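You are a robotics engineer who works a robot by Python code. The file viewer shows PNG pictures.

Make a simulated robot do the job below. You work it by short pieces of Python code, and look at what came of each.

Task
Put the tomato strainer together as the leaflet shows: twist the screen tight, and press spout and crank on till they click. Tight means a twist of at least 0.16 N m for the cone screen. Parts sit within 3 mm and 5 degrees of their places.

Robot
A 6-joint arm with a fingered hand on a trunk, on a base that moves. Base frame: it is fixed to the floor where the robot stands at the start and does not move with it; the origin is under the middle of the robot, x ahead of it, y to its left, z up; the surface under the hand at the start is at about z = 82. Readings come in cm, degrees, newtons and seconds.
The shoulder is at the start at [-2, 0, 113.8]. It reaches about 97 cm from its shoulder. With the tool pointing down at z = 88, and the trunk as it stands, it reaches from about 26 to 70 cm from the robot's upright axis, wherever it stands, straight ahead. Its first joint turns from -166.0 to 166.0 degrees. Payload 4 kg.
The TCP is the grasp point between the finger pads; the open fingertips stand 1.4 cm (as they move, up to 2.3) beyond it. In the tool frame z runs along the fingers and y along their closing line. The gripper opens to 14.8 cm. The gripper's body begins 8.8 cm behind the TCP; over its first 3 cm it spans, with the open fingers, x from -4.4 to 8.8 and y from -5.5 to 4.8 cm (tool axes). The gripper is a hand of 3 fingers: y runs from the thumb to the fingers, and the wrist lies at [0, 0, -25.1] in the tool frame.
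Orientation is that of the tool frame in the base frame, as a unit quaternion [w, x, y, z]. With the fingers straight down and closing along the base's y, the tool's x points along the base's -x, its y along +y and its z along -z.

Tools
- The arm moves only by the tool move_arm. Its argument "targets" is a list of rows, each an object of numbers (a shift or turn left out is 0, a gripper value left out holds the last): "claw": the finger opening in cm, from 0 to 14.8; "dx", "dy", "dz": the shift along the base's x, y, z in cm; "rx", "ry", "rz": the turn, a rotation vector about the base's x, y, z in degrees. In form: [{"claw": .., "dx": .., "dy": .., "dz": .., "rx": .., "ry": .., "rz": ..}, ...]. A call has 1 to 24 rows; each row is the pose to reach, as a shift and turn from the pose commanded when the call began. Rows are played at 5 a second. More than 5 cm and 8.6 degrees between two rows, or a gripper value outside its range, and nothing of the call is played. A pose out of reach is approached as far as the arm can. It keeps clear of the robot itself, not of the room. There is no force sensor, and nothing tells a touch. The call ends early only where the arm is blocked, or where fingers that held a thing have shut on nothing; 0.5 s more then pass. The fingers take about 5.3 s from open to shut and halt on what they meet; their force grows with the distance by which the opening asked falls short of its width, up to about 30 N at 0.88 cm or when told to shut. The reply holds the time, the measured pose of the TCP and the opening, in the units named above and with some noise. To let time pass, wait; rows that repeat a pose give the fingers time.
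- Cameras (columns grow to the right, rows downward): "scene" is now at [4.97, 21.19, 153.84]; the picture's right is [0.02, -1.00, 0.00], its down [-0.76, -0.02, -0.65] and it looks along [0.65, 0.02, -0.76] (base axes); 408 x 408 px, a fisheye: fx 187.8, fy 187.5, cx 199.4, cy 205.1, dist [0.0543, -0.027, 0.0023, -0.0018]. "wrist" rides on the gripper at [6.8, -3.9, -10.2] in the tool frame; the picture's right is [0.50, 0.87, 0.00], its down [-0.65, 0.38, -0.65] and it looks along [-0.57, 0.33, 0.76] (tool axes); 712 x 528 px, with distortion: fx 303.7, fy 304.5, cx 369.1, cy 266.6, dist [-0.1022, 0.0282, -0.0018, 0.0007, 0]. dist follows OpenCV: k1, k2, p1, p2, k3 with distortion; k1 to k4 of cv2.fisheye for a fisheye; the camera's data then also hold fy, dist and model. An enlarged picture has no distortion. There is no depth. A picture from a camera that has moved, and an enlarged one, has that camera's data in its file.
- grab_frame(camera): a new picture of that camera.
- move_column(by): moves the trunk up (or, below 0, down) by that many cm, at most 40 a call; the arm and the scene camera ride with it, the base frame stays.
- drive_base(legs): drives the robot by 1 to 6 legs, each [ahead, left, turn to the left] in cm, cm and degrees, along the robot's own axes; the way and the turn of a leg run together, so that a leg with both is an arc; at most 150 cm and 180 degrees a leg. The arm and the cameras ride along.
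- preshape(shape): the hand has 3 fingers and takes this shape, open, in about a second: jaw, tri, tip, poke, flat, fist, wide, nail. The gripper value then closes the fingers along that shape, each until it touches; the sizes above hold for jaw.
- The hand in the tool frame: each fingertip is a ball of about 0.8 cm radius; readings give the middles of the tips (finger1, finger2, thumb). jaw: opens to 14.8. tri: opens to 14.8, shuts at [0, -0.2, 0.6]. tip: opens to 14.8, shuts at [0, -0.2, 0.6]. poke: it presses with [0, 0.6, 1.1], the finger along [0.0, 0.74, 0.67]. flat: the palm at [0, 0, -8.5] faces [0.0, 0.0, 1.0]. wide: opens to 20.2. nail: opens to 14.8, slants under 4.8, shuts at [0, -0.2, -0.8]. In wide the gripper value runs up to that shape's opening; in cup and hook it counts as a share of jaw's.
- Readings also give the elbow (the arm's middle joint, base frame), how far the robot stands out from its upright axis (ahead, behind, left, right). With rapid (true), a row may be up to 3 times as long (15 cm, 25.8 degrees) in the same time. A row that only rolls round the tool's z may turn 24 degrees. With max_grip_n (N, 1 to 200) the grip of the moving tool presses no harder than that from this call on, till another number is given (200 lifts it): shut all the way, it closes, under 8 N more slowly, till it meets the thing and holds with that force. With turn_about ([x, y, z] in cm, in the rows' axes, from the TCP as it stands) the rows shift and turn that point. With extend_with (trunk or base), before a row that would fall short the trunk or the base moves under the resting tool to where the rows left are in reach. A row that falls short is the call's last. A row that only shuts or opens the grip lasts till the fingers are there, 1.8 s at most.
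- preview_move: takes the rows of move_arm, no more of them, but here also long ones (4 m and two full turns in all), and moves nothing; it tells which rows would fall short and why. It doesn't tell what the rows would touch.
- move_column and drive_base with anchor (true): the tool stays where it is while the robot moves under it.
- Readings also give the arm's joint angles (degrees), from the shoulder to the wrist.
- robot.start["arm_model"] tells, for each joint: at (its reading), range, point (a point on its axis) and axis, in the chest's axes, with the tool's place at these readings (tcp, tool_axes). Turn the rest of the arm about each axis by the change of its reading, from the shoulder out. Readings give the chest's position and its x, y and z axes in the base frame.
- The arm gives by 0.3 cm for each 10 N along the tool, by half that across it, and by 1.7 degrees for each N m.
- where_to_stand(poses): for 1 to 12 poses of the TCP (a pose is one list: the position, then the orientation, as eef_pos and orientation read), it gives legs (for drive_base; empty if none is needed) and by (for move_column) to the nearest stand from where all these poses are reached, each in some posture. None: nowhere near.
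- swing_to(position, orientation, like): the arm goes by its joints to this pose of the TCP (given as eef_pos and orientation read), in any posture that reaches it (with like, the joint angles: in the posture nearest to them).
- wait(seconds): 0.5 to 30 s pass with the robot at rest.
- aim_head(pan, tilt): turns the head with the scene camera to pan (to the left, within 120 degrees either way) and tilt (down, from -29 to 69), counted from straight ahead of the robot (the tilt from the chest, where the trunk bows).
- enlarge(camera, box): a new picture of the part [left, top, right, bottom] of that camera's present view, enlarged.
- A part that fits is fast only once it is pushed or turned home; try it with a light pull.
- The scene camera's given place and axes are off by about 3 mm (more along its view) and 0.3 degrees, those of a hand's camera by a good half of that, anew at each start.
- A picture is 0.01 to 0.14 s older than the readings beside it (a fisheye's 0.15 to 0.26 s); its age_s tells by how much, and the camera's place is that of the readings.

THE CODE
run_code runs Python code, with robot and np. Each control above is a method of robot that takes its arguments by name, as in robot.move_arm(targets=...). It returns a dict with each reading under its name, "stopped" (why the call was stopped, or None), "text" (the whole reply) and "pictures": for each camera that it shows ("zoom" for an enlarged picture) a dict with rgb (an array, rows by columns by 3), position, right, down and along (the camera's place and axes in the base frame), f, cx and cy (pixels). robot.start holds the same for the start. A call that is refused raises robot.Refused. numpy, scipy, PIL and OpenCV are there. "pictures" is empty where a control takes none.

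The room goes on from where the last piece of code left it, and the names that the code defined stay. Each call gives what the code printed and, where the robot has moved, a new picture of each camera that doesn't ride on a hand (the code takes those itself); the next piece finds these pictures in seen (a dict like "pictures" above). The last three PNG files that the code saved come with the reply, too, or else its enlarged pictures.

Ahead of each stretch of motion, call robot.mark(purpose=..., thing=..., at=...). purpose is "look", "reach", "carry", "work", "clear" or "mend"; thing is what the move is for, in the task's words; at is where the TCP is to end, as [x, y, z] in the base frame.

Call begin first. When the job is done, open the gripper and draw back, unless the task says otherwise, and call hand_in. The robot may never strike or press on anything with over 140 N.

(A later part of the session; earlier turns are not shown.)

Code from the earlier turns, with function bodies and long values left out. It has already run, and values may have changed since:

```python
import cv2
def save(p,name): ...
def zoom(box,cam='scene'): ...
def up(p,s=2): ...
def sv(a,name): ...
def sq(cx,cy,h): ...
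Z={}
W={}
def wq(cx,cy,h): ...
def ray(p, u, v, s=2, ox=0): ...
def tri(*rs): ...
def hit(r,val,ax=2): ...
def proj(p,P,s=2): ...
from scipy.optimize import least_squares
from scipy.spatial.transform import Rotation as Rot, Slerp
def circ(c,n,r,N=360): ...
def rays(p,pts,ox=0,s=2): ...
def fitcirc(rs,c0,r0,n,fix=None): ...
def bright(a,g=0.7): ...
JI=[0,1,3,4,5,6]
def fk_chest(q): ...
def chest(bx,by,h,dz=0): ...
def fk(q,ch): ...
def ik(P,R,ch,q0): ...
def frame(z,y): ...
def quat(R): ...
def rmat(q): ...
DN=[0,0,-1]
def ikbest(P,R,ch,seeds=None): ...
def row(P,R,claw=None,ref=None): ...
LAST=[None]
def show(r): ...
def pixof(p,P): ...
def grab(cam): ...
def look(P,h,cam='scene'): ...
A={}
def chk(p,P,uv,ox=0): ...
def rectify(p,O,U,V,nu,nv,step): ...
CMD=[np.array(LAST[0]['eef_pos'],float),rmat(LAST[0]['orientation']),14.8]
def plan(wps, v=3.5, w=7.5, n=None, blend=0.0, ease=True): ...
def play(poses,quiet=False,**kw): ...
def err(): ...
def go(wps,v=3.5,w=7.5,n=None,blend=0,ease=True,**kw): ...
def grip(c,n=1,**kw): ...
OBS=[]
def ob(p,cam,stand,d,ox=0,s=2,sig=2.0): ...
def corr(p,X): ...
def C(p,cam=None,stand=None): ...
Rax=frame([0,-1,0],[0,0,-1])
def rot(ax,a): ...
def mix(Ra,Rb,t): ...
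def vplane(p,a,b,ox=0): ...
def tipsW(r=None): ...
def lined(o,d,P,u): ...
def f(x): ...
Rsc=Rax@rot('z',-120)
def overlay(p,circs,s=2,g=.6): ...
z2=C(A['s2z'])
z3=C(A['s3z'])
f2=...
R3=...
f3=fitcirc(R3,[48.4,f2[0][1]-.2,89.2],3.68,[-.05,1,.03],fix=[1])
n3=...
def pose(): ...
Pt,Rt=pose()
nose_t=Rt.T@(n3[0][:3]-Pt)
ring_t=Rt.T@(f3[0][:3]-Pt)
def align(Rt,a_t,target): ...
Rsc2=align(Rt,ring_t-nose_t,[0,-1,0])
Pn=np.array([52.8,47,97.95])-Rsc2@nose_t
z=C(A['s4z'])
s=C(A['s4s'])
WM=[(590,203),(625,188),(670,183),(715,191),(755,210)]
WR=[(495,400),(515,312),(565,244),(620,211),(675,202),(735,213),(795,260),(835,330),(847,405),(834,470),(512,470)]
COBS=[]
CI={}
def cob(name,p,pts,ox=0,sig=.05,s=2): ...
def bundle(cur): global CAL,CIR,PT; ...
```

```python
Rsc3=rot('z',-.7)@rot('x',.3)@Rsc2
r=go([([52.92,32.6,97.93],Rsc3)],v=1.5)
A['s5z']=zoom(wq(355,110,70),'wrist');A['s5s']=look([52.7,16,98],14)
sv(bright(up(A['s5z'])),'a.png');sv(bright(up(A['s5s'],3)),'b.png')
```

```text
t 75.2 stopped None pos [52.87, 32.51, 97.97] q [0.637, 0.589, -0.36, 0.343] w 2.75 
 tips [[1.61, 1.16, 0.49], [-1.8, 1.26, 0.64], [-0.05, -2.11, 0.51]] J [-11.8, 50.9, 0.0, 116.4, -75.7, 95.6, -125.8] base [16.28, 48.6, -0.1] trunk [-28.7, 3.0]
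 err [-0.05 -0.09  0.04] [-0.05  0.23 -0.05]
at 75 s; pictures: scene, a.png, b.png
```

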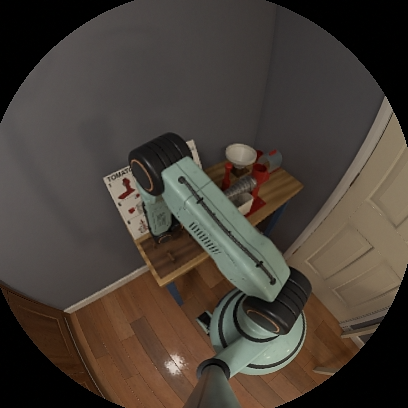

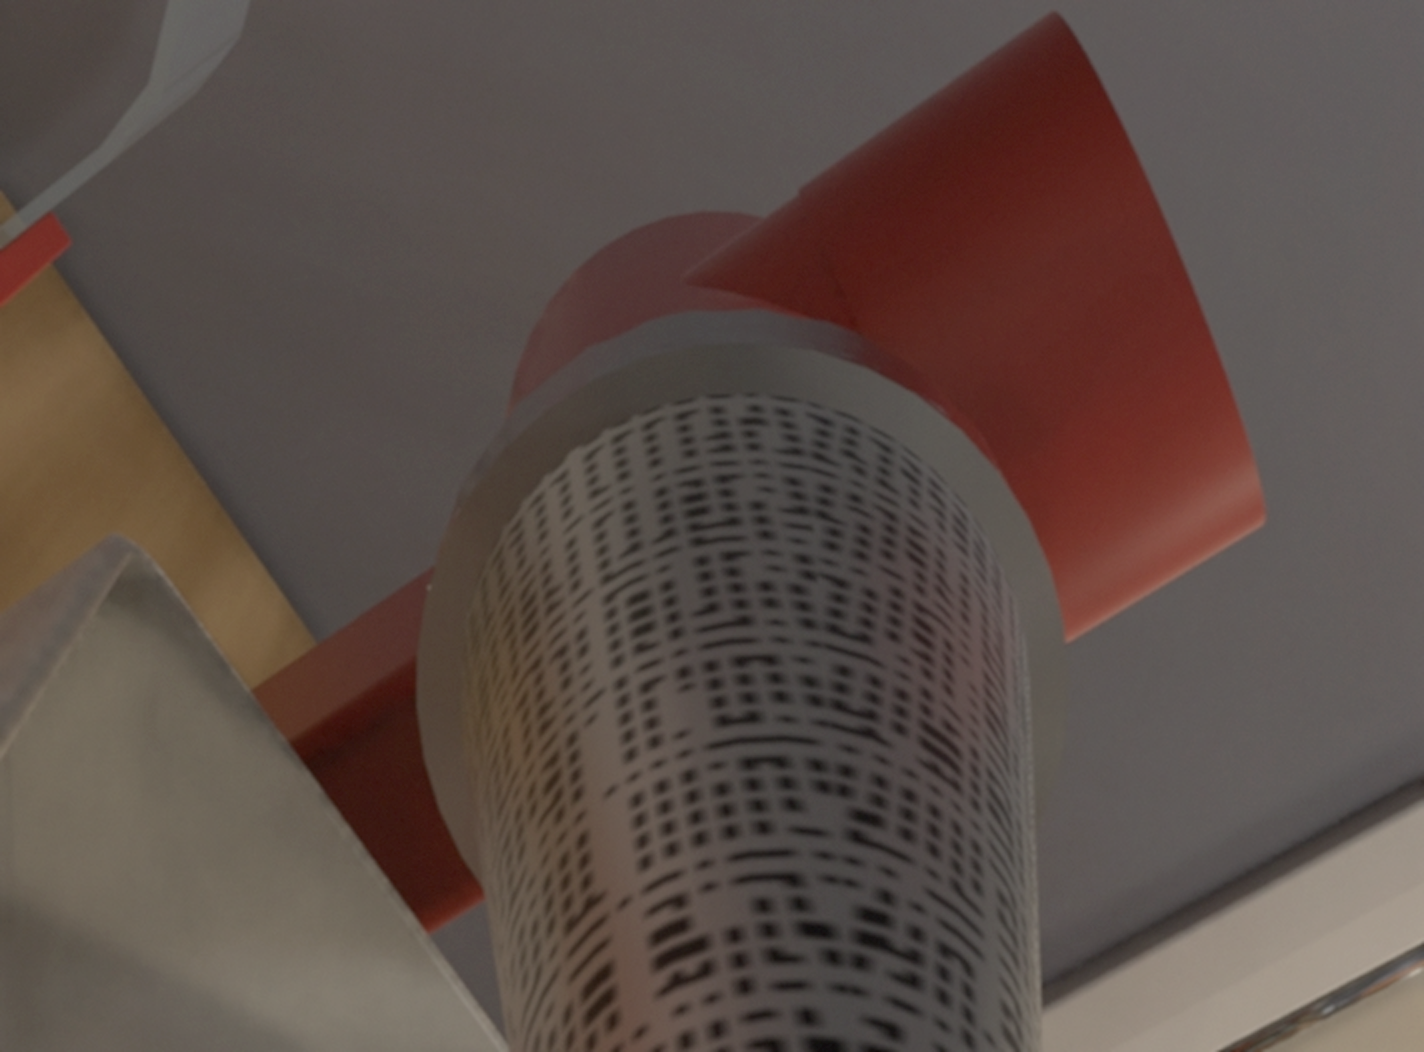

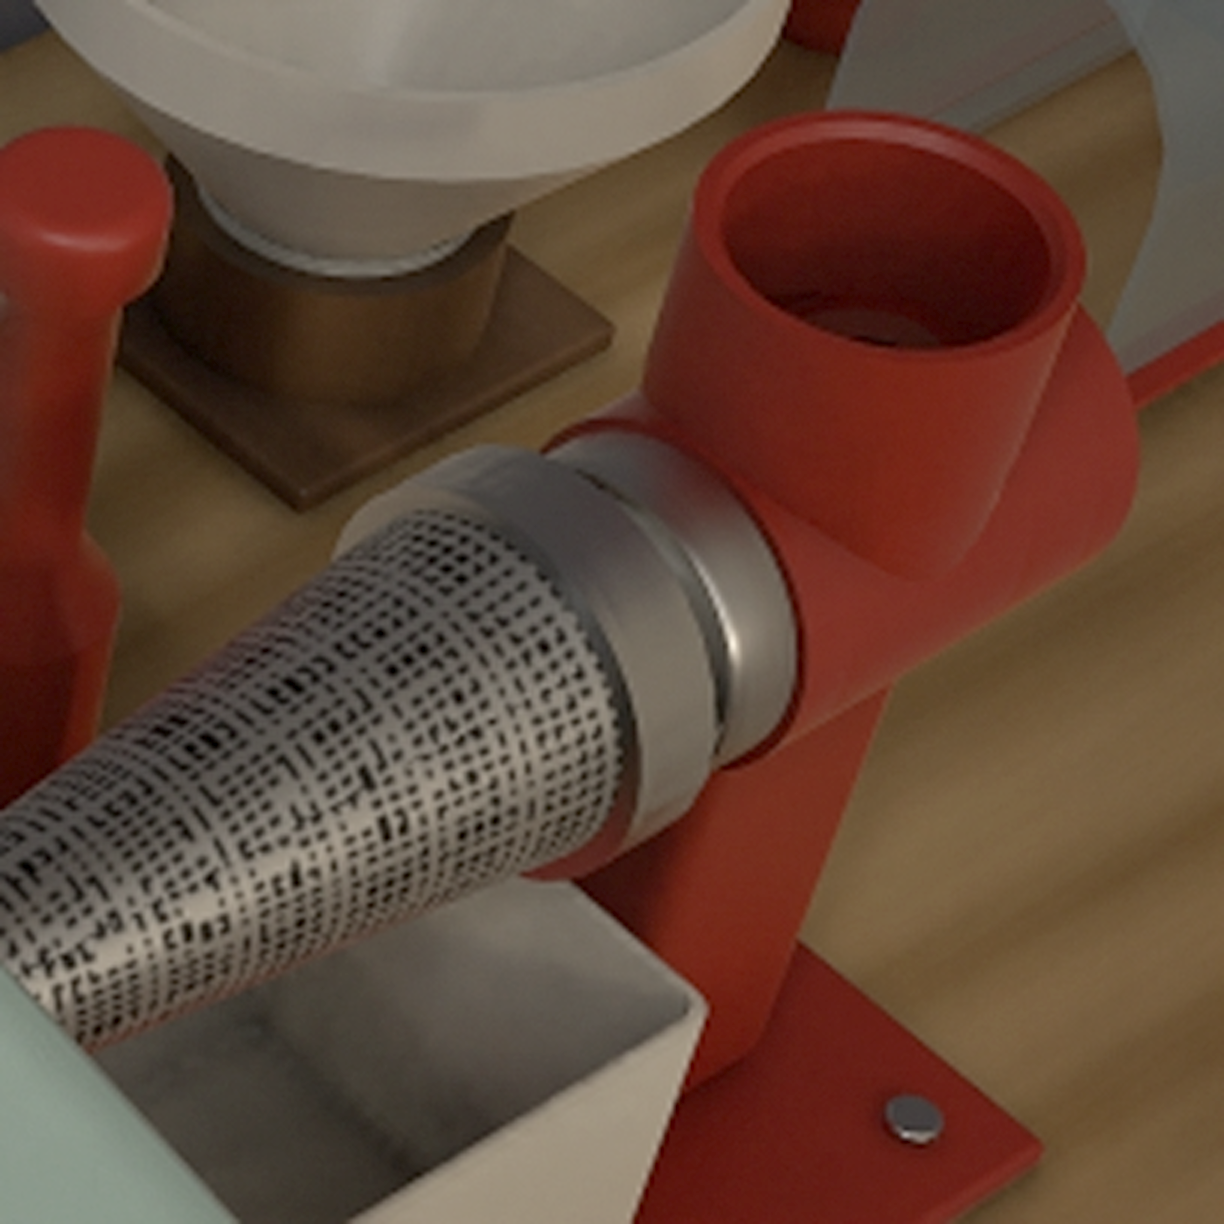

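```python
s=C(A['s5s']);z=C(A['s5z'])
def sd(r_,P=np.array([52.7,0,98.0]),u=np.array([0,1.,0])):
    o,d=r_;n=np.cross(d,u);n/=np.linalg.norm(n);return round(float((o-P)@n),3),n
print('ring',[sd(x)[0] for x in rays(s,[(400,483),(450,457),(640,843),(680,818)],s=3)],'barrel',[sd(x)[0] for x in rays(s,[(600,412),(635,394),(850,703),(1000,612)],s=3)],sd(ray(s,600,600,s=3))[1])
print('wrist ring',[sd(x)[0] for x in rays(z,[(417,670),(1065,690)])],sd(ray(z,740,600))[1])
print('barrel back',fitcirc(rays(z,[(515,385),(548,305),(600,250),(660,219),(715,211),(760,217)])+rays(s,[(1085,310),(1120,370),(1139,450),(1128,515)],s=3),[52.7,6,98],3.27,[0,1,0],fix=[3]))
print('mouth',fitcirc(rays(z,[(515,410),(580,353),(650,320),(730,308),(800,315),(860,337)])+rays(s,[(500,445),(560,465),(630,525),(690,620),(716,720),(703,790)],s=3),[52.7,16.3,98],3.62,[0,1,0],fix=[3]))
print('throat sil',[sd(x,np.array([52.7,11,0]),np.array([0,0,1.]))[0] for x in rays(z,[(950,83),(1180,573)])])
```

```text
ring [3.788, 3.774, -3.599, -3.579] barrel [3.226, 3.212, -3.36, -3.319] [ 0.85 -0.    0.52]
wrist ring [3.475, -3.5] [ 0.4   0.   -0.92]
barrel back (array([52.67,  6.08, 98.2 ,  3.27]), 0.104)
mouth (array([52.84, 16.75, 98.18,  3.62]), 0.186)
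throat sil [-3.054, 3.298]
at 75 s; pictures: none, as the robot has not moved
```

```python
Rsc4=rot('z',-.2)@Rsc3
r=go([([52.77,32.25,97.97],Rsc4),([52.77,31.1,97.97],Rsc4)],v=.35)
A['s6z']=zoom(wq(369,170,130),'wrist');A['s6s']=look([52.7,16,98],14)
sv(bright(up(A['s6z'])),'a.png');sv(bright(up(A['s6s'],2)),'b.png')
```

```text
t 76.6 stopped None pos [52.81, 31.08, 97.97] q [0.637, 0.589, -0.361, 0.342] w 2.7 
 tips [[1.58, 1.15, 0.55], [-1.8, 1.26, 0.64], [0.0, -2.08, 0.59]] J [-9.9, 50.5, 0.0, 117.1, -77.4, 95.0, -125.5] base [16.28, 48.6, -0.1] trunk [-28.7, 3.0]
 err [ 0.04 -0.02 -0.  ] [0.03 0.23 0.01]
at 77 s; pictures: scene, a.png, b.png
```

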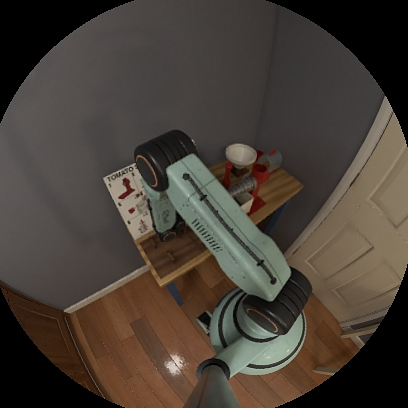

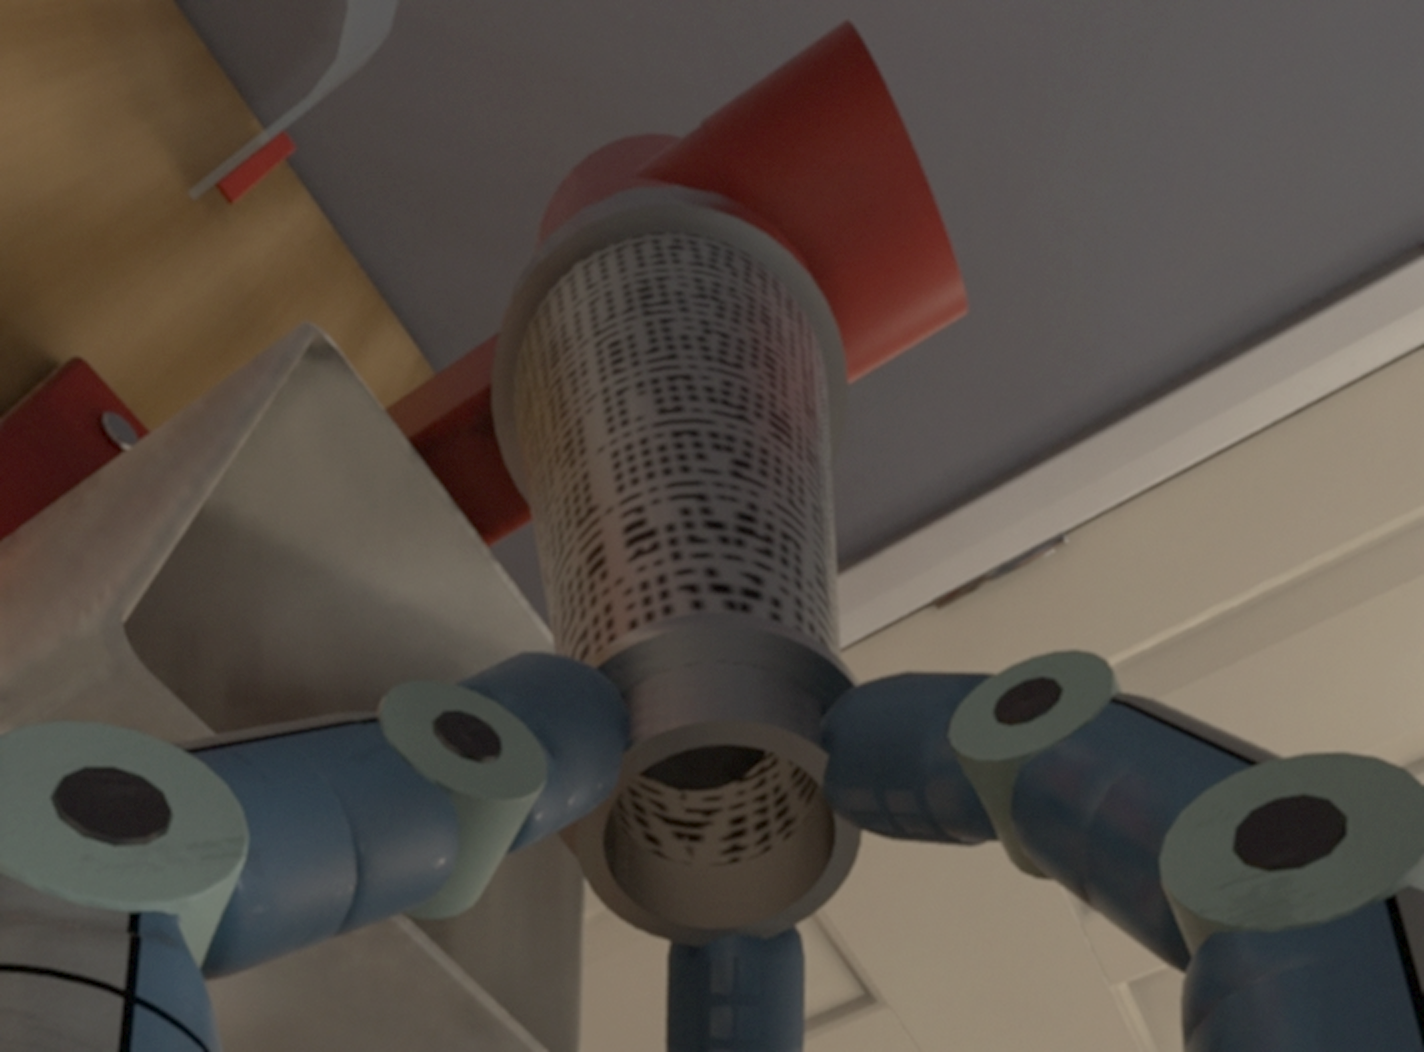

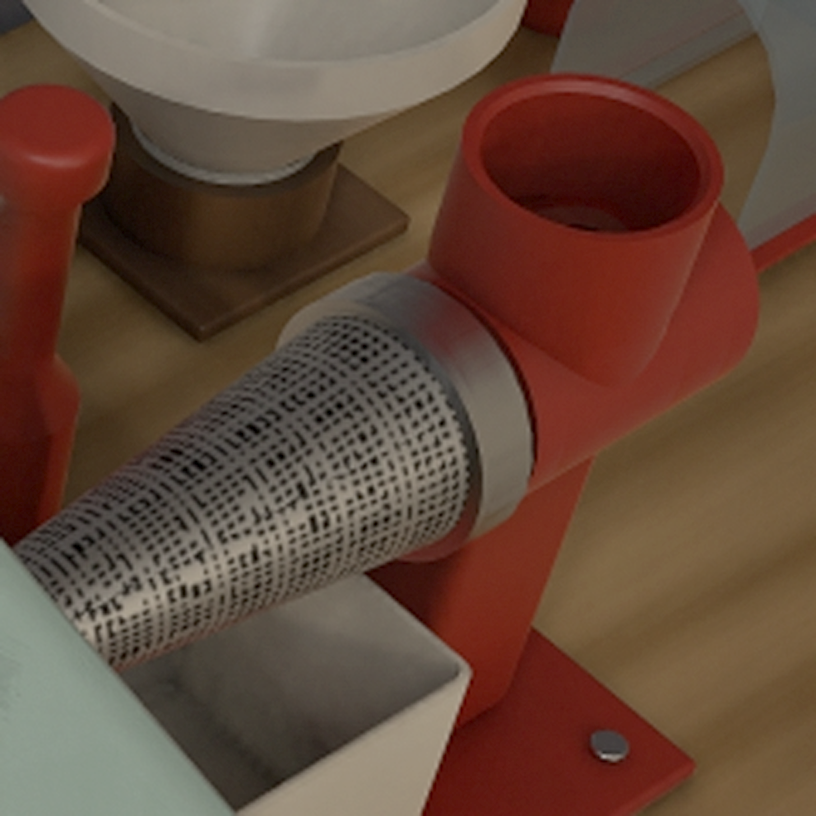

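```python
robot.mark(purpose='work',thing='cone screen',at=[52.8,30.6,98])
r=go([([52.77,30.65,97.97],Rsc4)],n=2,max_grip_n=18)
def pat():
    p=zoom(wq(364,175,45),'wrist');return cv2.cvtColor(p['rgb'],cv2.COLOR_RGB2GRAY).astype(np.float32),p
def hp(a): return cv2.GaussianBlur(a,(0,0),1.5)-cv2.GaussianBlur(a,(0,0),12)
def slip(a,b):
    t=hp(a)[230:360,290:430];m=cv2.matchTemplate(hp(b),t,cv2.TM_CCOEFF_NORMED);_,mx,_,loc=cv2.minMaxLoc(m);return loc[0]-290,loc[1]-230,round(mx,2)
g0,p0=pat();sv(p0['rgb'],'a.png')
A['s7s']=look([52.7,16,98],14);sv(bright(up(A['s7s'],2)),'b.png')
```

```text
t 77.5 stopped None pos [52.8, 31.08, 97.97] q [0.636, 0.59, -0.359, 0.344] w 2.73 
 tips [[1.58, 1.15, 0.55], [-1.8, 1.26, 0.64], [0.04, -2.12, 0.53]] J [-9.7, 50.5, 0.0, 117.3, -77.7, 94.9, -125.4] base [16.28, 48.62, -0.0] trunk [-28.7, 3.0]
 err [ 0.03  0.43 -0.  ] [0.01 0.24 0.37]
at 77 s; pictures: scene, a.png, b.png
```

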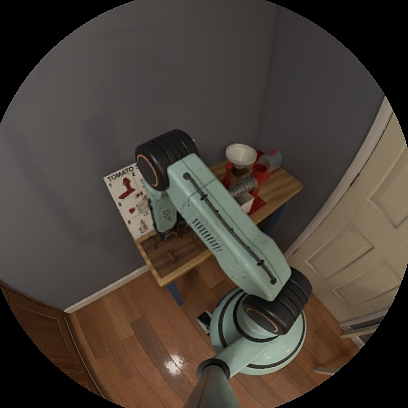

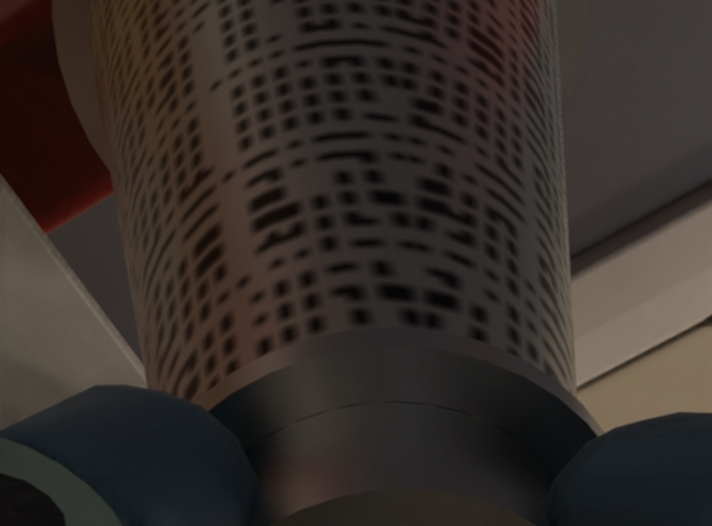

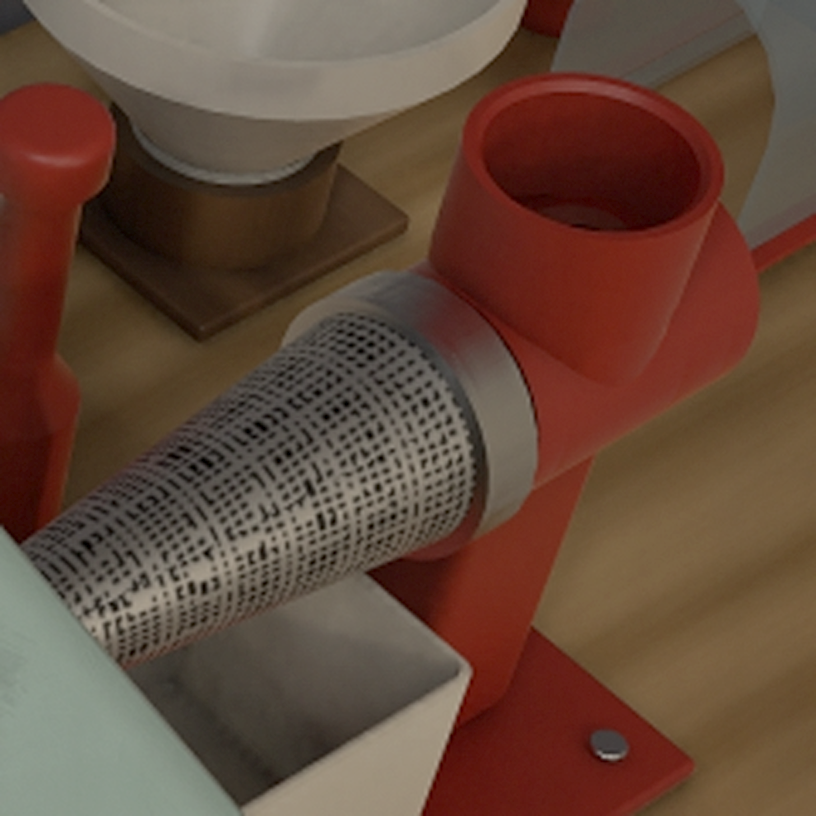

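```python
ctr=np.array([52.72,30.85,98.0]);offv=np.array([52.77,30.85,97.97])-ctr
def tw(a,adv=0):
    Q=rot('y',-a);return (ctr+Q@offv+[0,-adv,0],Q@Rsc4,0.0)
TW=0
def twist(to,step=7.5,adv=0):
    global TW
    n=int(np.ceil(abs(to-TW)/step));r=play([tw(a,adv) for a in np.linspace(TW,to,n+1)[1:]],quiet=True);TW=to
    g,p=pat();sl=slip(g0,g);print(to,r['stopped'],r['eef_pos'],'err',*err(),'slip',sl,r['fingertips'],r['joint angles'][-1]);return sl,p
for a in (45,90):
    sl,p=twist(a,adv=a/900)
    if abs(sl[0])>12 or LAST[0]['stopped']: break
sv(p['rgb'],'a.png');A['s8s']=look([52.7,16,98],14);sv(bright(up(A['s8s'],2)),'b.png');sv(grab('wrist')['rgb'],'c.png')
```

```text
45 None [52.69, 31.05, 98.01] err [-0.09  0.25 -0.  ] [-0.29  0.07  0.16] slip (-2, -3, 0.97) [[1.68, 1.2, 0.6], [-1.77, 1.39, 0.67], [0.04, -2.12, 0.53]] -81.7
90 None [52.69, 30.93, 98.13] err [-0.06  0.18  0.08] [-0.11  0.24  0.1 ] slip (0, -3, 0.94) [[1.68, 1.2, 0.6], [-1.77, 1.39, 0.67], [0.04, -2.12, 0.53]] -37.3
at 81 s; pictures: scene, a.png, b.png, c.png
```

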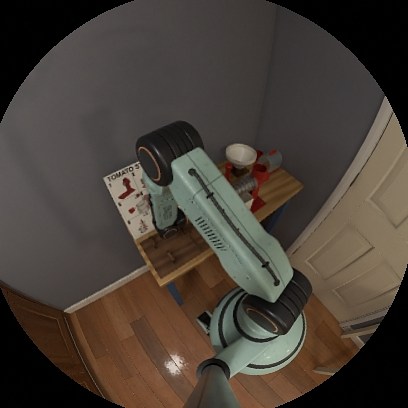

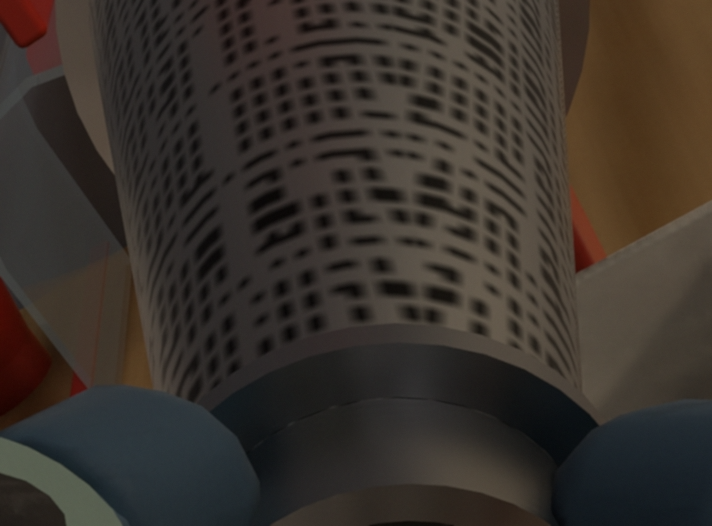

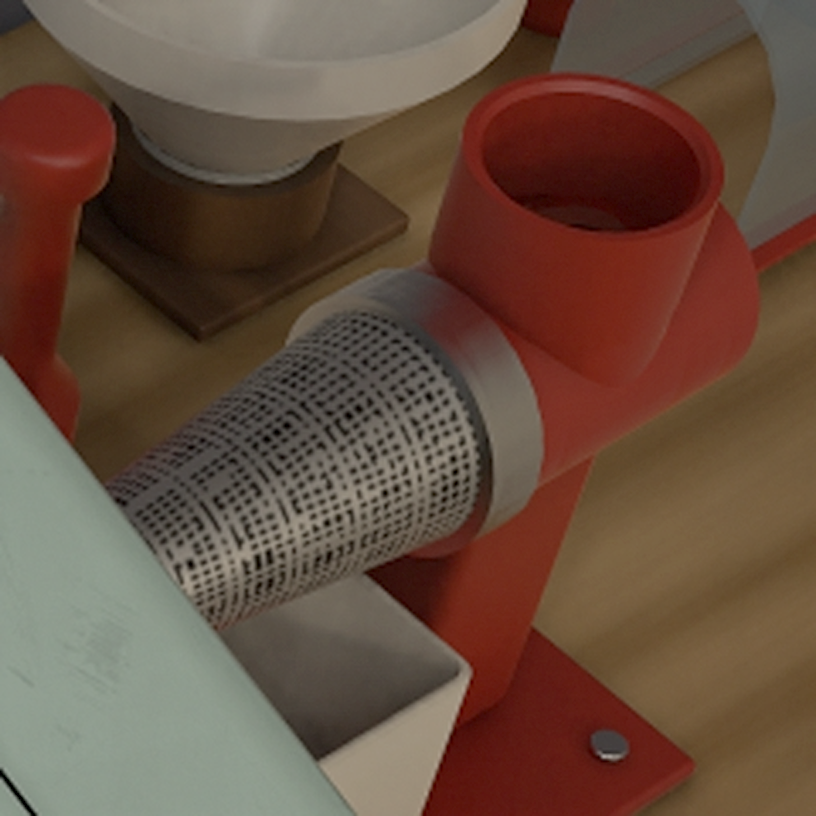

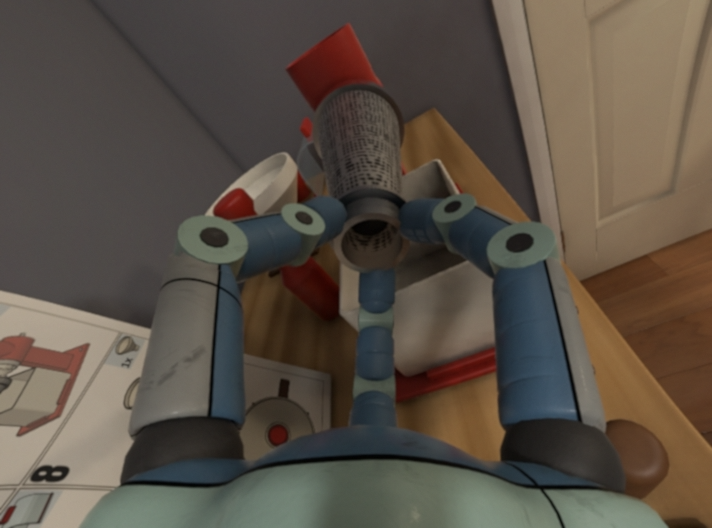

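```python
for a in (135,175):
    sl,p=twist(a,step=8.2,adv=a/800)
    if abs(sl[0])>12 or LAST[0]['stopped']: break
sv(p['rgb'],'a.png');A['s9s']=look([52.7,16,98],14);sv(bright(up(A['s9s'],2)),'b.png');sv(grab('wrist')['rgb'],'c.png')
```

```text
135 None [52.66, 30.93, 98.07] err [-0.05  0.25  0.01] [-0.44  0.35 -0.37] slip (-1, -8, 0.9) [[1.83, 1.19, 0.6], [-1.6, 1.45, 0.53], [0.04, -2.07, 0.61]] 9.2
175 None [52.61, 30.77, 98.12] err [-0.06  0.14  0.09] [-0.24  0.38 -0.1 ] slip (-7, -71, 0.54) [[1.81, 1.04, 0.55], [-1.62, 1.27, 0.53], [0.04, -2.07, 0.61]] 51.2
at 84 s; pictures: scene, a.png, b.png, c.png
```

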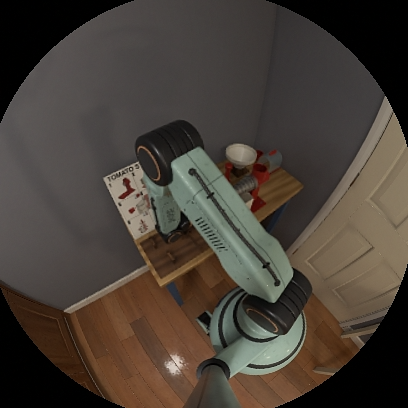

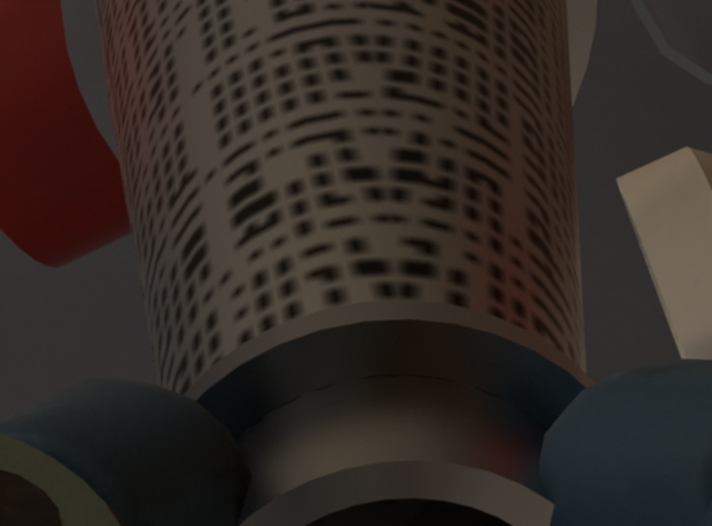

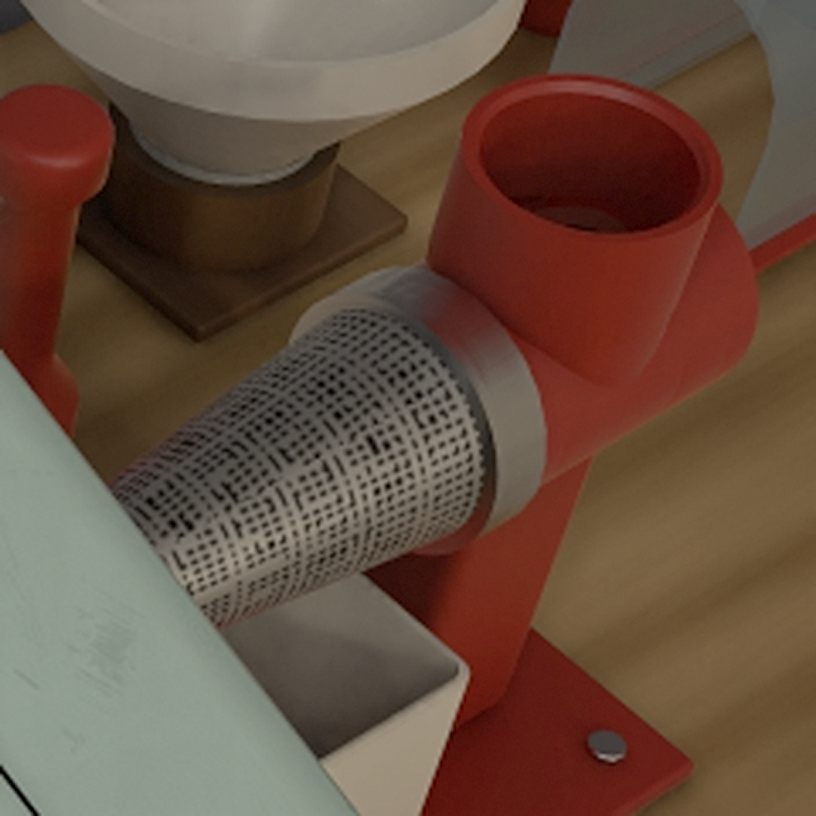

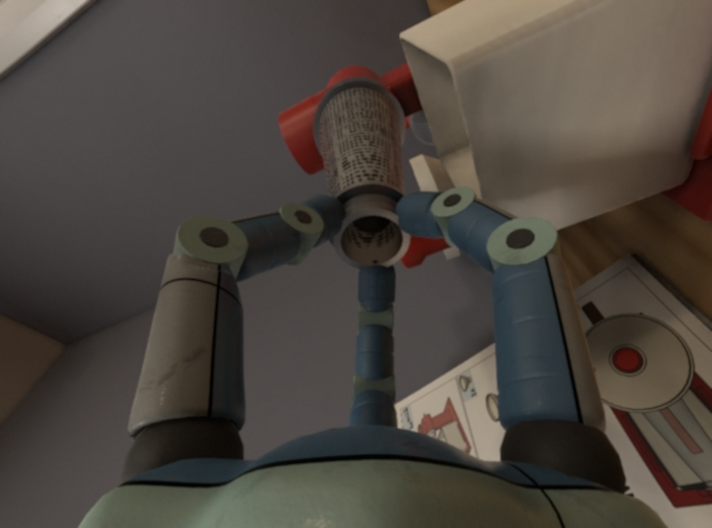

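```python
g0,p0=pat()
r=play([tw(175,.3),tw(175,.35)]+[tw(a,.4) for a in (179,183,187,191,195)],max_grip_n=200);TW=195
g,p=pat();print(slip(g0,g))
sv(p['rgb'],'a.png');A['s10s']=look([52.7,16,98],14);sv(bright(up(A['s10s'],2)),'b.png');sv(bright(up(zoom(wq(369,215,70),'wrist'),1.5)),'c.png')
```

```text
t 85.5 stopped None pos [52.54, 30.8, 98.22] q [0.438, 0.414, 0.584, -0.543] w 2.75 
 tips [[1.96, 0.93, 0.64], [-1.59, 1.22, 0.35], [-0.02, -2.11, 0.5]] J [-10.0, 46.6, 0.0, 124.0, -83.5, 89.9, 71.8] base [16.29, 48.6, -0.1] trunk [-28.7, 3.0]
 err [-0.12  0.35  0.2 ] [-0.26  0.71 -0.28]
(-17, 1, 0.74)
at 85 s; pictures: scene, a.png, b.png, c.png
```

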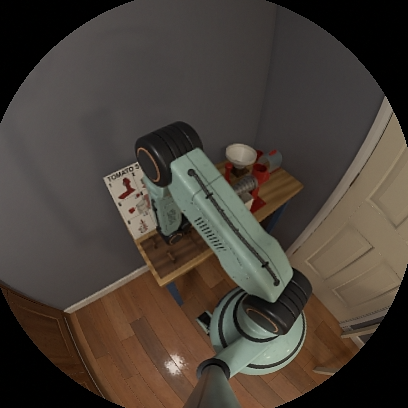

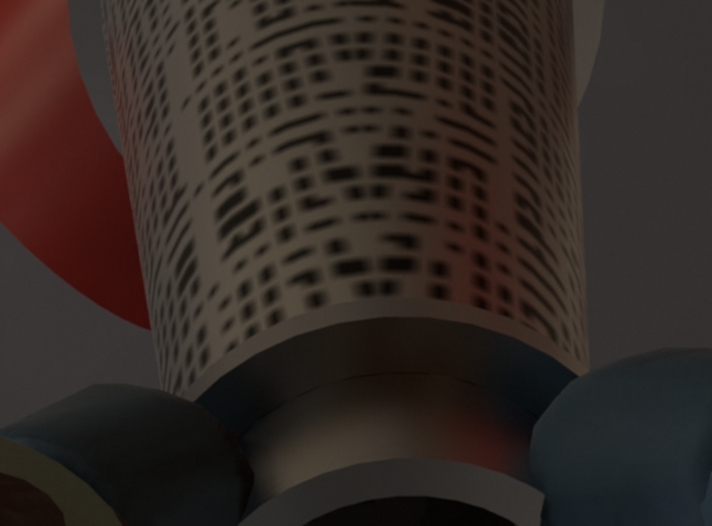

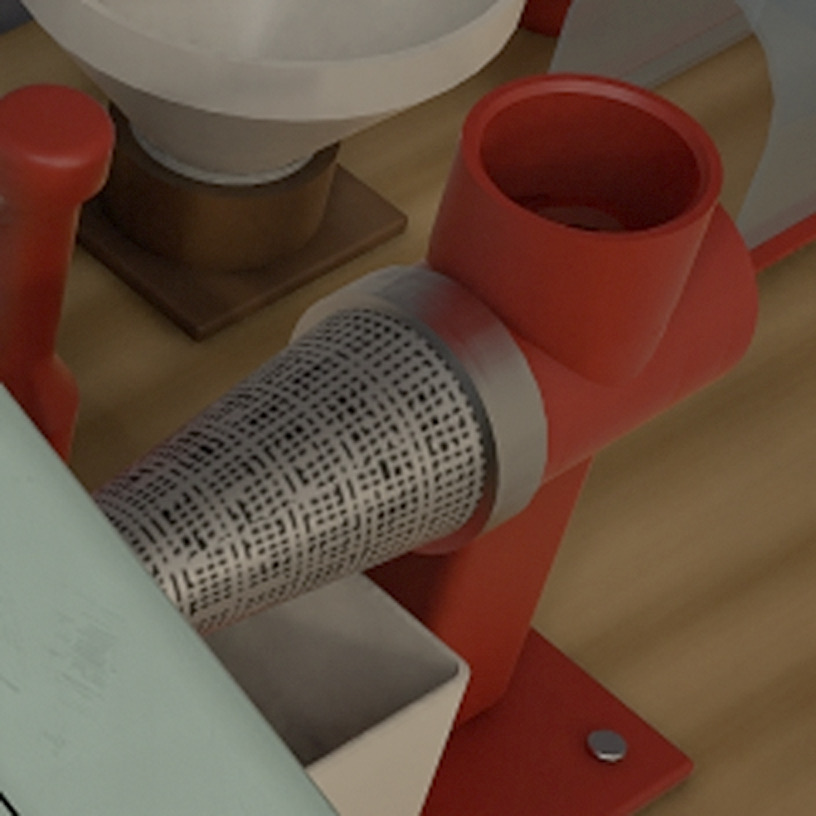

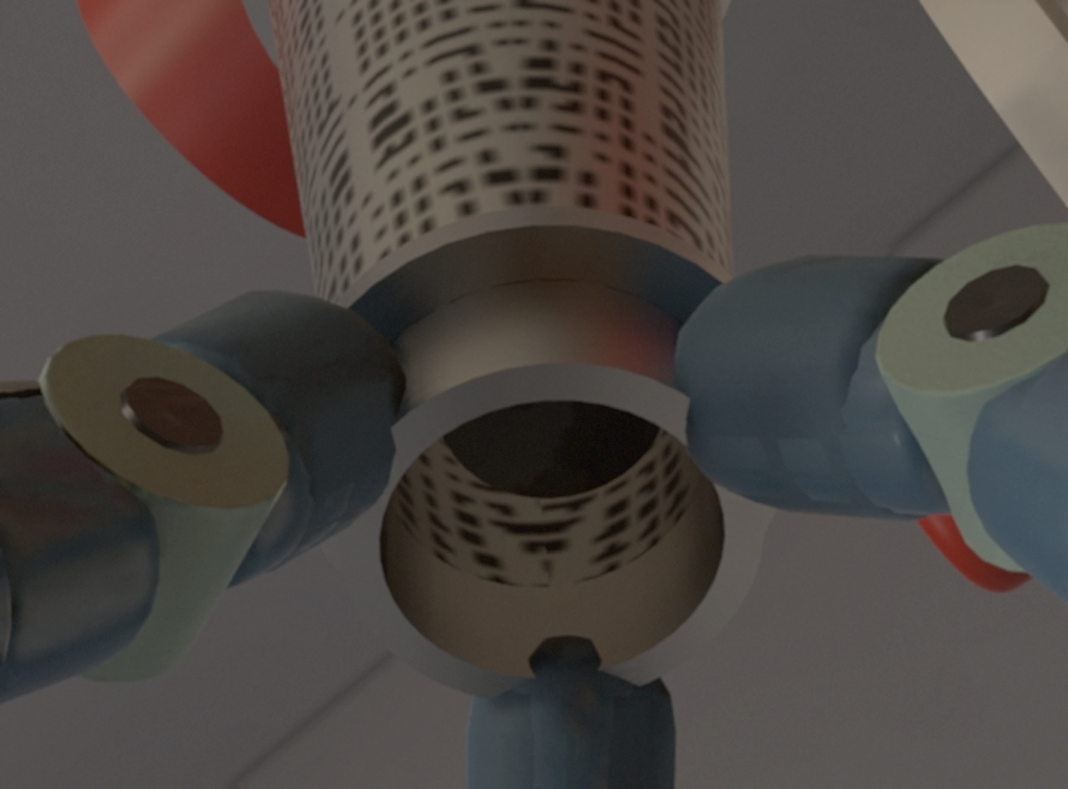

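```python
g0,p0=pat()
r=play([tw(a,.38) for a in (199,203,207)]);TW=207
g,p=pat();print(slip(g0,g))
sv(p['rgb'],'a.png');A['s11s']=look([52.7,16,98],14);sv(bright(np.hstack([up(A['s10s'],2),up(A['s11s'],2)])),'b.png')
```

```text
t 86.6 stopped None pos [52.57, 30.78, 98.17] q [0.495, 0.463, 0.539, -0.5] w 2.75 
 tips [[2.05, 0.78, 0.59], [-1.33, 1.45, 0.42], [0.02, -1.9, 0.54]] J [-10.1, 47.2, 0.0, 124.2, -84.0, 90.7, 83.7] base [16.28, 48.6, -0.1] trunk [-28.7, 3.0]
 err [-0.09  0.31  0.17] [-0.39  1.52 -0.06]
(9, 1, 0.67)
at 87 s; pictures: scene, a.png, b.png
```

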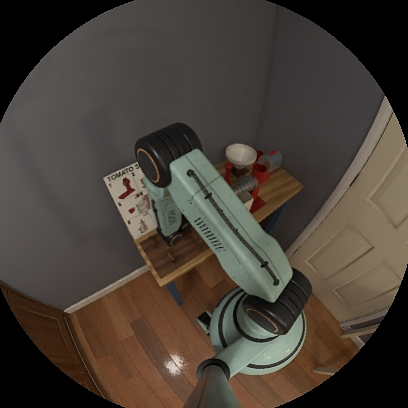

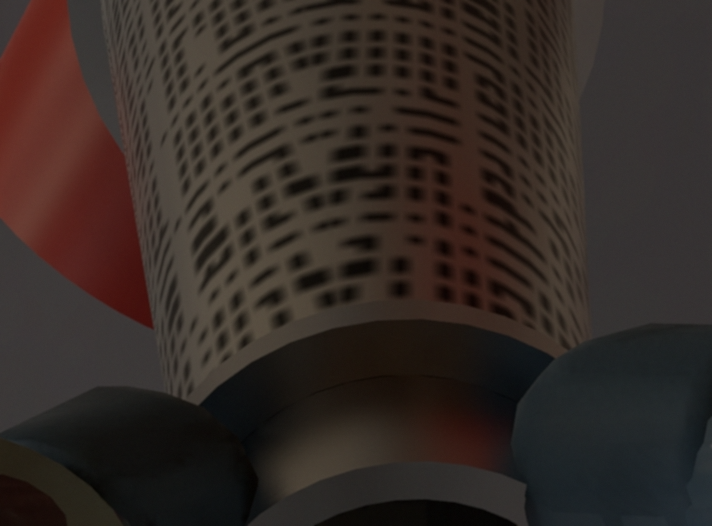

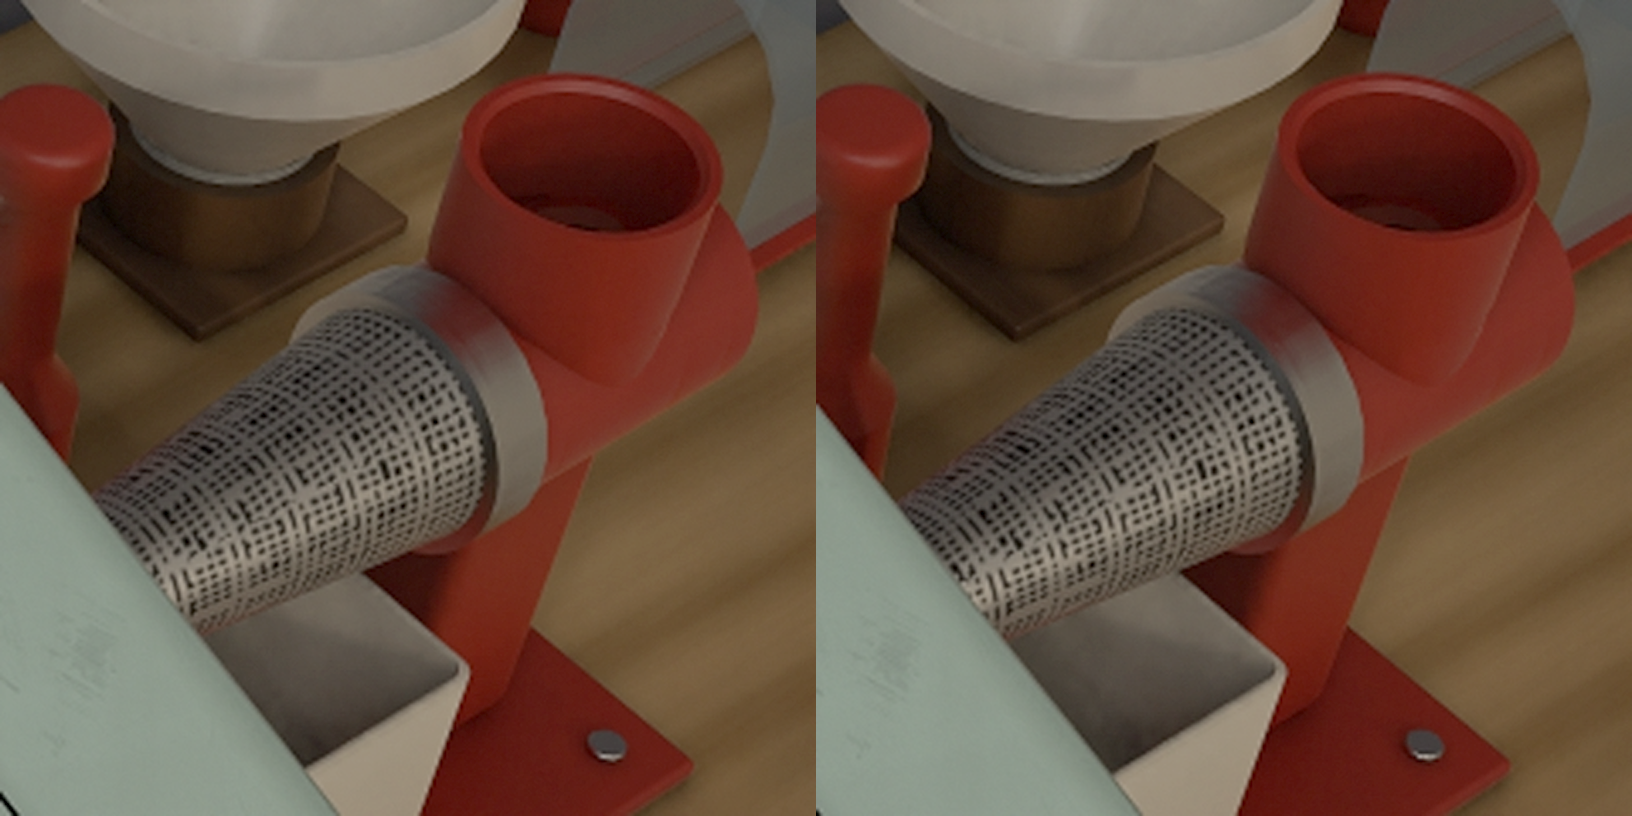

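```python
w=C(A['s1'])
for uv in [(778,620),(800,590),(870,568),(790,800),(610,690),(600,770)]: print(uv,hit(ray(w,*uv),48.9,1))
R=rays(C(W['right']),[(494,790),(520,743),(580,732),(640,750),(520,850),(590,905)])+rays(C(Z['right']),[(1177,272),(1225,234),(1270,244),(1301,275)],ox=816)+rays(C(A['a1g']),[(1110,330),(1150,320),(1200,334),(1227,365),(1205,392),(1165,398),(1125,388)],ox=816)
print('spout top',fitcirc(R,[75,-19,86],2.4,[0,0,1]))
R=rays(C(W['hop']),[(400,288),(560,315),(700,372),(870,487),(970,605),(1012,740),(975,865),(880,945),(700,978),(500,950)])+rays(C(Z['hop']),[(150,255),(190,182),(280,141),(450,142),(550,175),(640,252),(670,330),(640,418),(540,470),(420,481),(320,462)])+rays(C(A['a1g']),[(850,235),(950,243),(1050,283),(1110,345),(1121,400),(1090,460),(1000,502),(900,508)],ox=816)
print('hopper top',fitcirc(R,[73,0,95],8.4,[0,0,1]))
KP3={'spout':([75.1,-19.3,85.5],frame(DN,[0,-1,0])),'spoutup':([75.1,-19.3,102],frame(DN,[0,-1,0])),'spoutpre':([52.7,36,98],Rax),'spoutin':([52.7,33,98],Rax),'crank':([56.1,38.3,83.6],frame(DN,[1,0,0])),'crankpre':([52.7,1.7,98],frame([0,1,0],[0,0,-1])),'crankpre20':([52.7,1.7,98],frame([.34,.94,0],[0,0,-1])),'guard':([65,-18,94],frame(DN,[1,0,0])),'guardin':([52.7,22.4,104],frame(DN,[1,0,0]))}
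for b in [(16,19,0),(19,18,0),(21,18,0),(23,17,0),(16,8,0)]:
    print(b)
    for k,(P,R) in KP3.items(): print('  ',k,*ikbest(np.array(P,float),R,chest(*b)))
print(robot.where_to_stand(poses=[list(map(float,P))+quat(R) for k,(P,R) in KP3.items()])['text'])
```

```text
(778, 620) [29.84 48.9  83.35]
(800, 590) [31.51 48.9  85.66]
(870, 568) [31.11 48.9  89.86]
(790, 800) [ 8.05 48.9  73.13]
(610, 690) [29.14 48.9  69.82]
(600, 770) [20.55 48.9  61.89]
spout top (array([ 74.92, -19.28,  86.94,   2.74]), 0.139)
hopper top (array([73.79, -0.49, 94.98,  8.57]), 0.256)
(16, 19, 0)
   spout 0.0 [32.09 76.48  0.   21.71  3.72 76.07 57.19]
   spoutup 0.66 [32.94 68.1   0.   12.06  3.71 93.32 57.51]
   spoutpre 0.13 [-46.28  61.55   0.    82.36 -49.86 115.   -19.96]
   spoutin 0.0 [-44.14  59.49   0.    87.65 -50.81 112.2  -18.06]
   crank 0.0 [-24.5   37.2    0.   112.06  -6.74  24.69  30.48]
   crankpre 0.25 [ 46.46  61.6    0.    82.15  49.79 115.    20.05]
   crankpre20 0.0 [ 52.09  56.86   0.    97.56  61.17 105.49  15.85]
   guard 0.0 [ 36.48  46.05   0.    70.6    4.77  57.95 -38.83]
   guardin 0.0 [ -5.34   4.42   0.   121.93  -0.86  46.88   5.89]
(19, 18, 0)
   spout 0.0 [32.7  64.55  0.   46.93  4.13 62.85 55.59]
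   spoutup 0.0 [33.6  54.25  0.   40.17  3.82 79.93 55.92]
   spoutpre 0.0 [-49.12  60.79   0.    85.25 -46.22 114.98 -16.98]
   spoutin 0.0 [-47.07  58.61   0.    90.88 -47.2  111.82 -15.07]
   crank 0.0 [-27.28  35.62   0.   116.63  -8.35  21.91  34.86]
   crankpre 0.0 [ 47.94  59.49   0.    88.59  46.75 113.12  15.85]
   crankpre20 0.0 [ 54.11  55.37   0.   103.09  58.29 104.15  11.82]
   guard 0.0 [ 37.42  41.59   0.    79.69   5.15  53.42 -40.3 ]
   guardin 0.0 [ -7.49   0.69   0.   127.02  -1.23  45.55   8.3 ]
(21, 18, 0)
   spout 0.0 [33.62 60.87  0.   54.9   4.41 58.63 54.27]
   spoutup 0.0 [34.56 49.62  0.   49.42  3.99 75.38 54.62]
   spoutpre 0.0 [-50.67  59.81   0.    88.39 -43.95 114.05 -14.65]
   spoutin 0.0 [-48.63  57.71   0.    93.96 -45.02 110.86 -12.81]
   crank 0.0 [-28.5   34.42   0.   120.1   -9.61  19.75  37.39]
   crankpre 0.0 [ 49.5   58.56   0.    91.69  44.54 112.17  13.57]
   crankpre20 0.0 [ 56.03  54.91   0.   105.38  56.02 103.73   9.86]
   guard 0.0 [ 38.62  39.48   0.    84.07   5.44  51.25 -41.84]
   guardin 0.0 [ -7.95  -1.95   0.   130.42  -1.33  44.8    8.84]
(23, 17, 0)
   spout 0.0 [33.85 56.8   0.   63.67  4.68 53.96 53.58]
   spoutup 0.0 [34.83 44.69  0.   59.01  4.11 70.75 54.  ]
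   spoutpre 0.0 [-52.92  59.68   0.    89.37 -41.39 114.22 -13.08]
   spoutin 0.0 [-50.96  57.56   0.    95.05 -42.41 110.93 -11.27]
   crank 0.0 [-31.03  33.74   0.   122.48 -11.21  18.27  41.51]
   crankpre 0.0 [ 50.44  57.08   0.    96.38  42.72 110.15  10.84]
   crankpre20 0.0 [ 57.38  54.02   0.   109.24  54.12 102.38   7.12]
   guard 0.0 [ 39.09  36.65   0.    89.76   5.73  48.44 -42.71]
   guardin 0.0 [-10.36  -4.39   0.   133.47  -1.74  44.24  11.53]
(16, 8, 0)
   spout 0.0 [24.08 59.44  0.   56.79  3.29 57.59 64.31]
   spoutup 0.0 [24.78 47.98  0.   51.53  2.96 74.33 64.57]
   spoutpre 5.7 [-53.56  64.11   0.    72.33 -48.05 115.   -23.89]
   spoutin 4.14 [-51.74  63.29   0.    75.27 -48.29 115.   -22.73]
   crank 0.0 [-35.57  42.66   0.   100.06  -7.47  31.96  41.73]
   crankpre 0.0 [ 37.89  54.96   0.    99.74  54.87 105.22  13.66]
   crankpre20 0.0 [ 43.18  51.4    0.   114.69  67.71  97.73   6.46]
   guard 0.0 [ 27.45  37.22   0.    87.15   4.11  49.66 -29.96]
   guardin 0.0 [-21.5    8.     0.   117.42  -3.33  48.3   23.58]
legs: [[15.0, -30.0, 0.0]]
by: 0.0
at 87 s; pictures: scene
```

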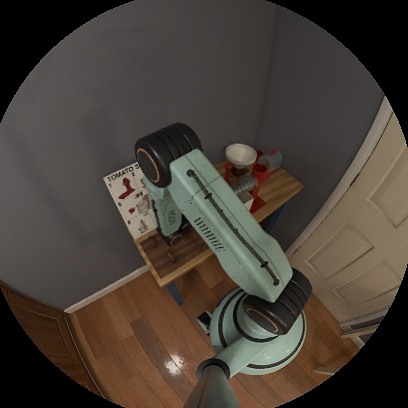

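```python
def checkpath(poses,q0=None,verbose=True):
    r=LAST[0];ch=(np.array(r['chest position']),np.array(r['chest axes']).T);q=np.array(q0 if q0 is not None else r['joint angles'])
    for i,(P,R,c_) in enumerate(poses):
        q,e=ik(P,R,ch,q);pts=fk(q,ch)[2]
        if verbose and (i%verbose==0 or i==len(poses)-1): print(i,P,'q',q[JI].round(0),'e',round(e,2),'wrist',pts[5].round(1),'cam',(P+R@[7.3,-4.2,-10.7]).round(1))
Rsp=frame(DN,[.5,-.866,0])
robot.mark(purpose='clear',thing='cone screen',at=[52.7,34.5,99])
P_,R_,_=tw(205.5,.15)
r=play([(P_,R_,2.0),(P_,R_,5.2)],quiet=True)
robot.mark(purpose='reach',thing='spout',at=[74.9,-19.3,86])
ps=plan([([52.7,34.5,99],R_,6),([54,33,109],mix(R_,Rsp,.4),7),([64,18,112],Rsp,7.6)],w=8.3,blend=1)
checkpath(ps,verbose=3)
r=play(ps)
A['d1']=look([52.7,20,98],24)
r=robot.drive_base(legs=[[5.7,-30.3,0]]);show(r);print(r['chest position'])
CMD[0],CMD[1]=pose()
sv(bright(up(A['d1'])),'a.png')
```

```text
0 [52.68 32.06 98.36] q [-12.  47. 124. -82.  91.  83.] e 0.0 wrist [50.9 57.1 98.8] cam [47.1 42.5 91.6]
3 [ 53.2   33.92 102.87] q [-13.  33. 121. -71.  84.  75.] e 0.0 wrist [ 54.6  58.3 108.7] cam [50.1 46.3 98.1]
6 [ 54.05  32.88 108.18] q [ -6.  19. 115. -56.  76.  63.] e 0.0 wrist [ 58.4  53.6 121.6] cam [ 54.2  46.5 107.2]
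9 [ 57.26  28.11 109.98] q [  8.  16. 102. -39.  68.  49.] e 0.0 wrist [ 62.2  42.6 129.8] cam [ 59.9  41.  113.4]
12 [ 60.94  22.59 111.08] q [ 23.  21.  86. -16.  68.  34.] e 0.0 wrist [ 64.1  29.3 135. ] cam [ 65.   33.  118.8]
15 [ 64.  18. 112.] q [33. 29. 71.  4. 75. 26.] e 0.0 wrist [ 64.   18.  137.1] cam [ 68.2  25.3 122.7]
t 91.8 stopped None pos [64.02, 17.9, 112.22] q [0.002, 0.965, 0.261, 0.0] w 7.47 
 tips [[3.92, 2.21, 0.64], [-3.95, 2.16, 0.63], [0.01, -4.71, 0.59]] J [33.4, 28.8, 0.0, 70.4, 3.6, 75.0, 25.7] base [16.28, 48.6, -0.1] trunk [-28.7, 3.0]
 err [ 0.02 -0.1   0.22] [-0.22 -0.06  0.27]
t 95.2 stopped None pos [69.75, -12.21, 112.24] q [0.003, 0.965, 0.261, 0.0] w 7.47 
 tips [[3.92, 2.21, 0.64], [-3.95, 2.16, 0.63], [0.01, -4.71, 0.59]] J [33.3, 28.7, 0.0, 70.6, 3.6, 74.8, 25.8] base [22.0, 18.93, -0.1] trunk [-28.7, 3.0]
[16.75, 18.68, 114.17]
at 95 s; pictures: scene, a.png
```

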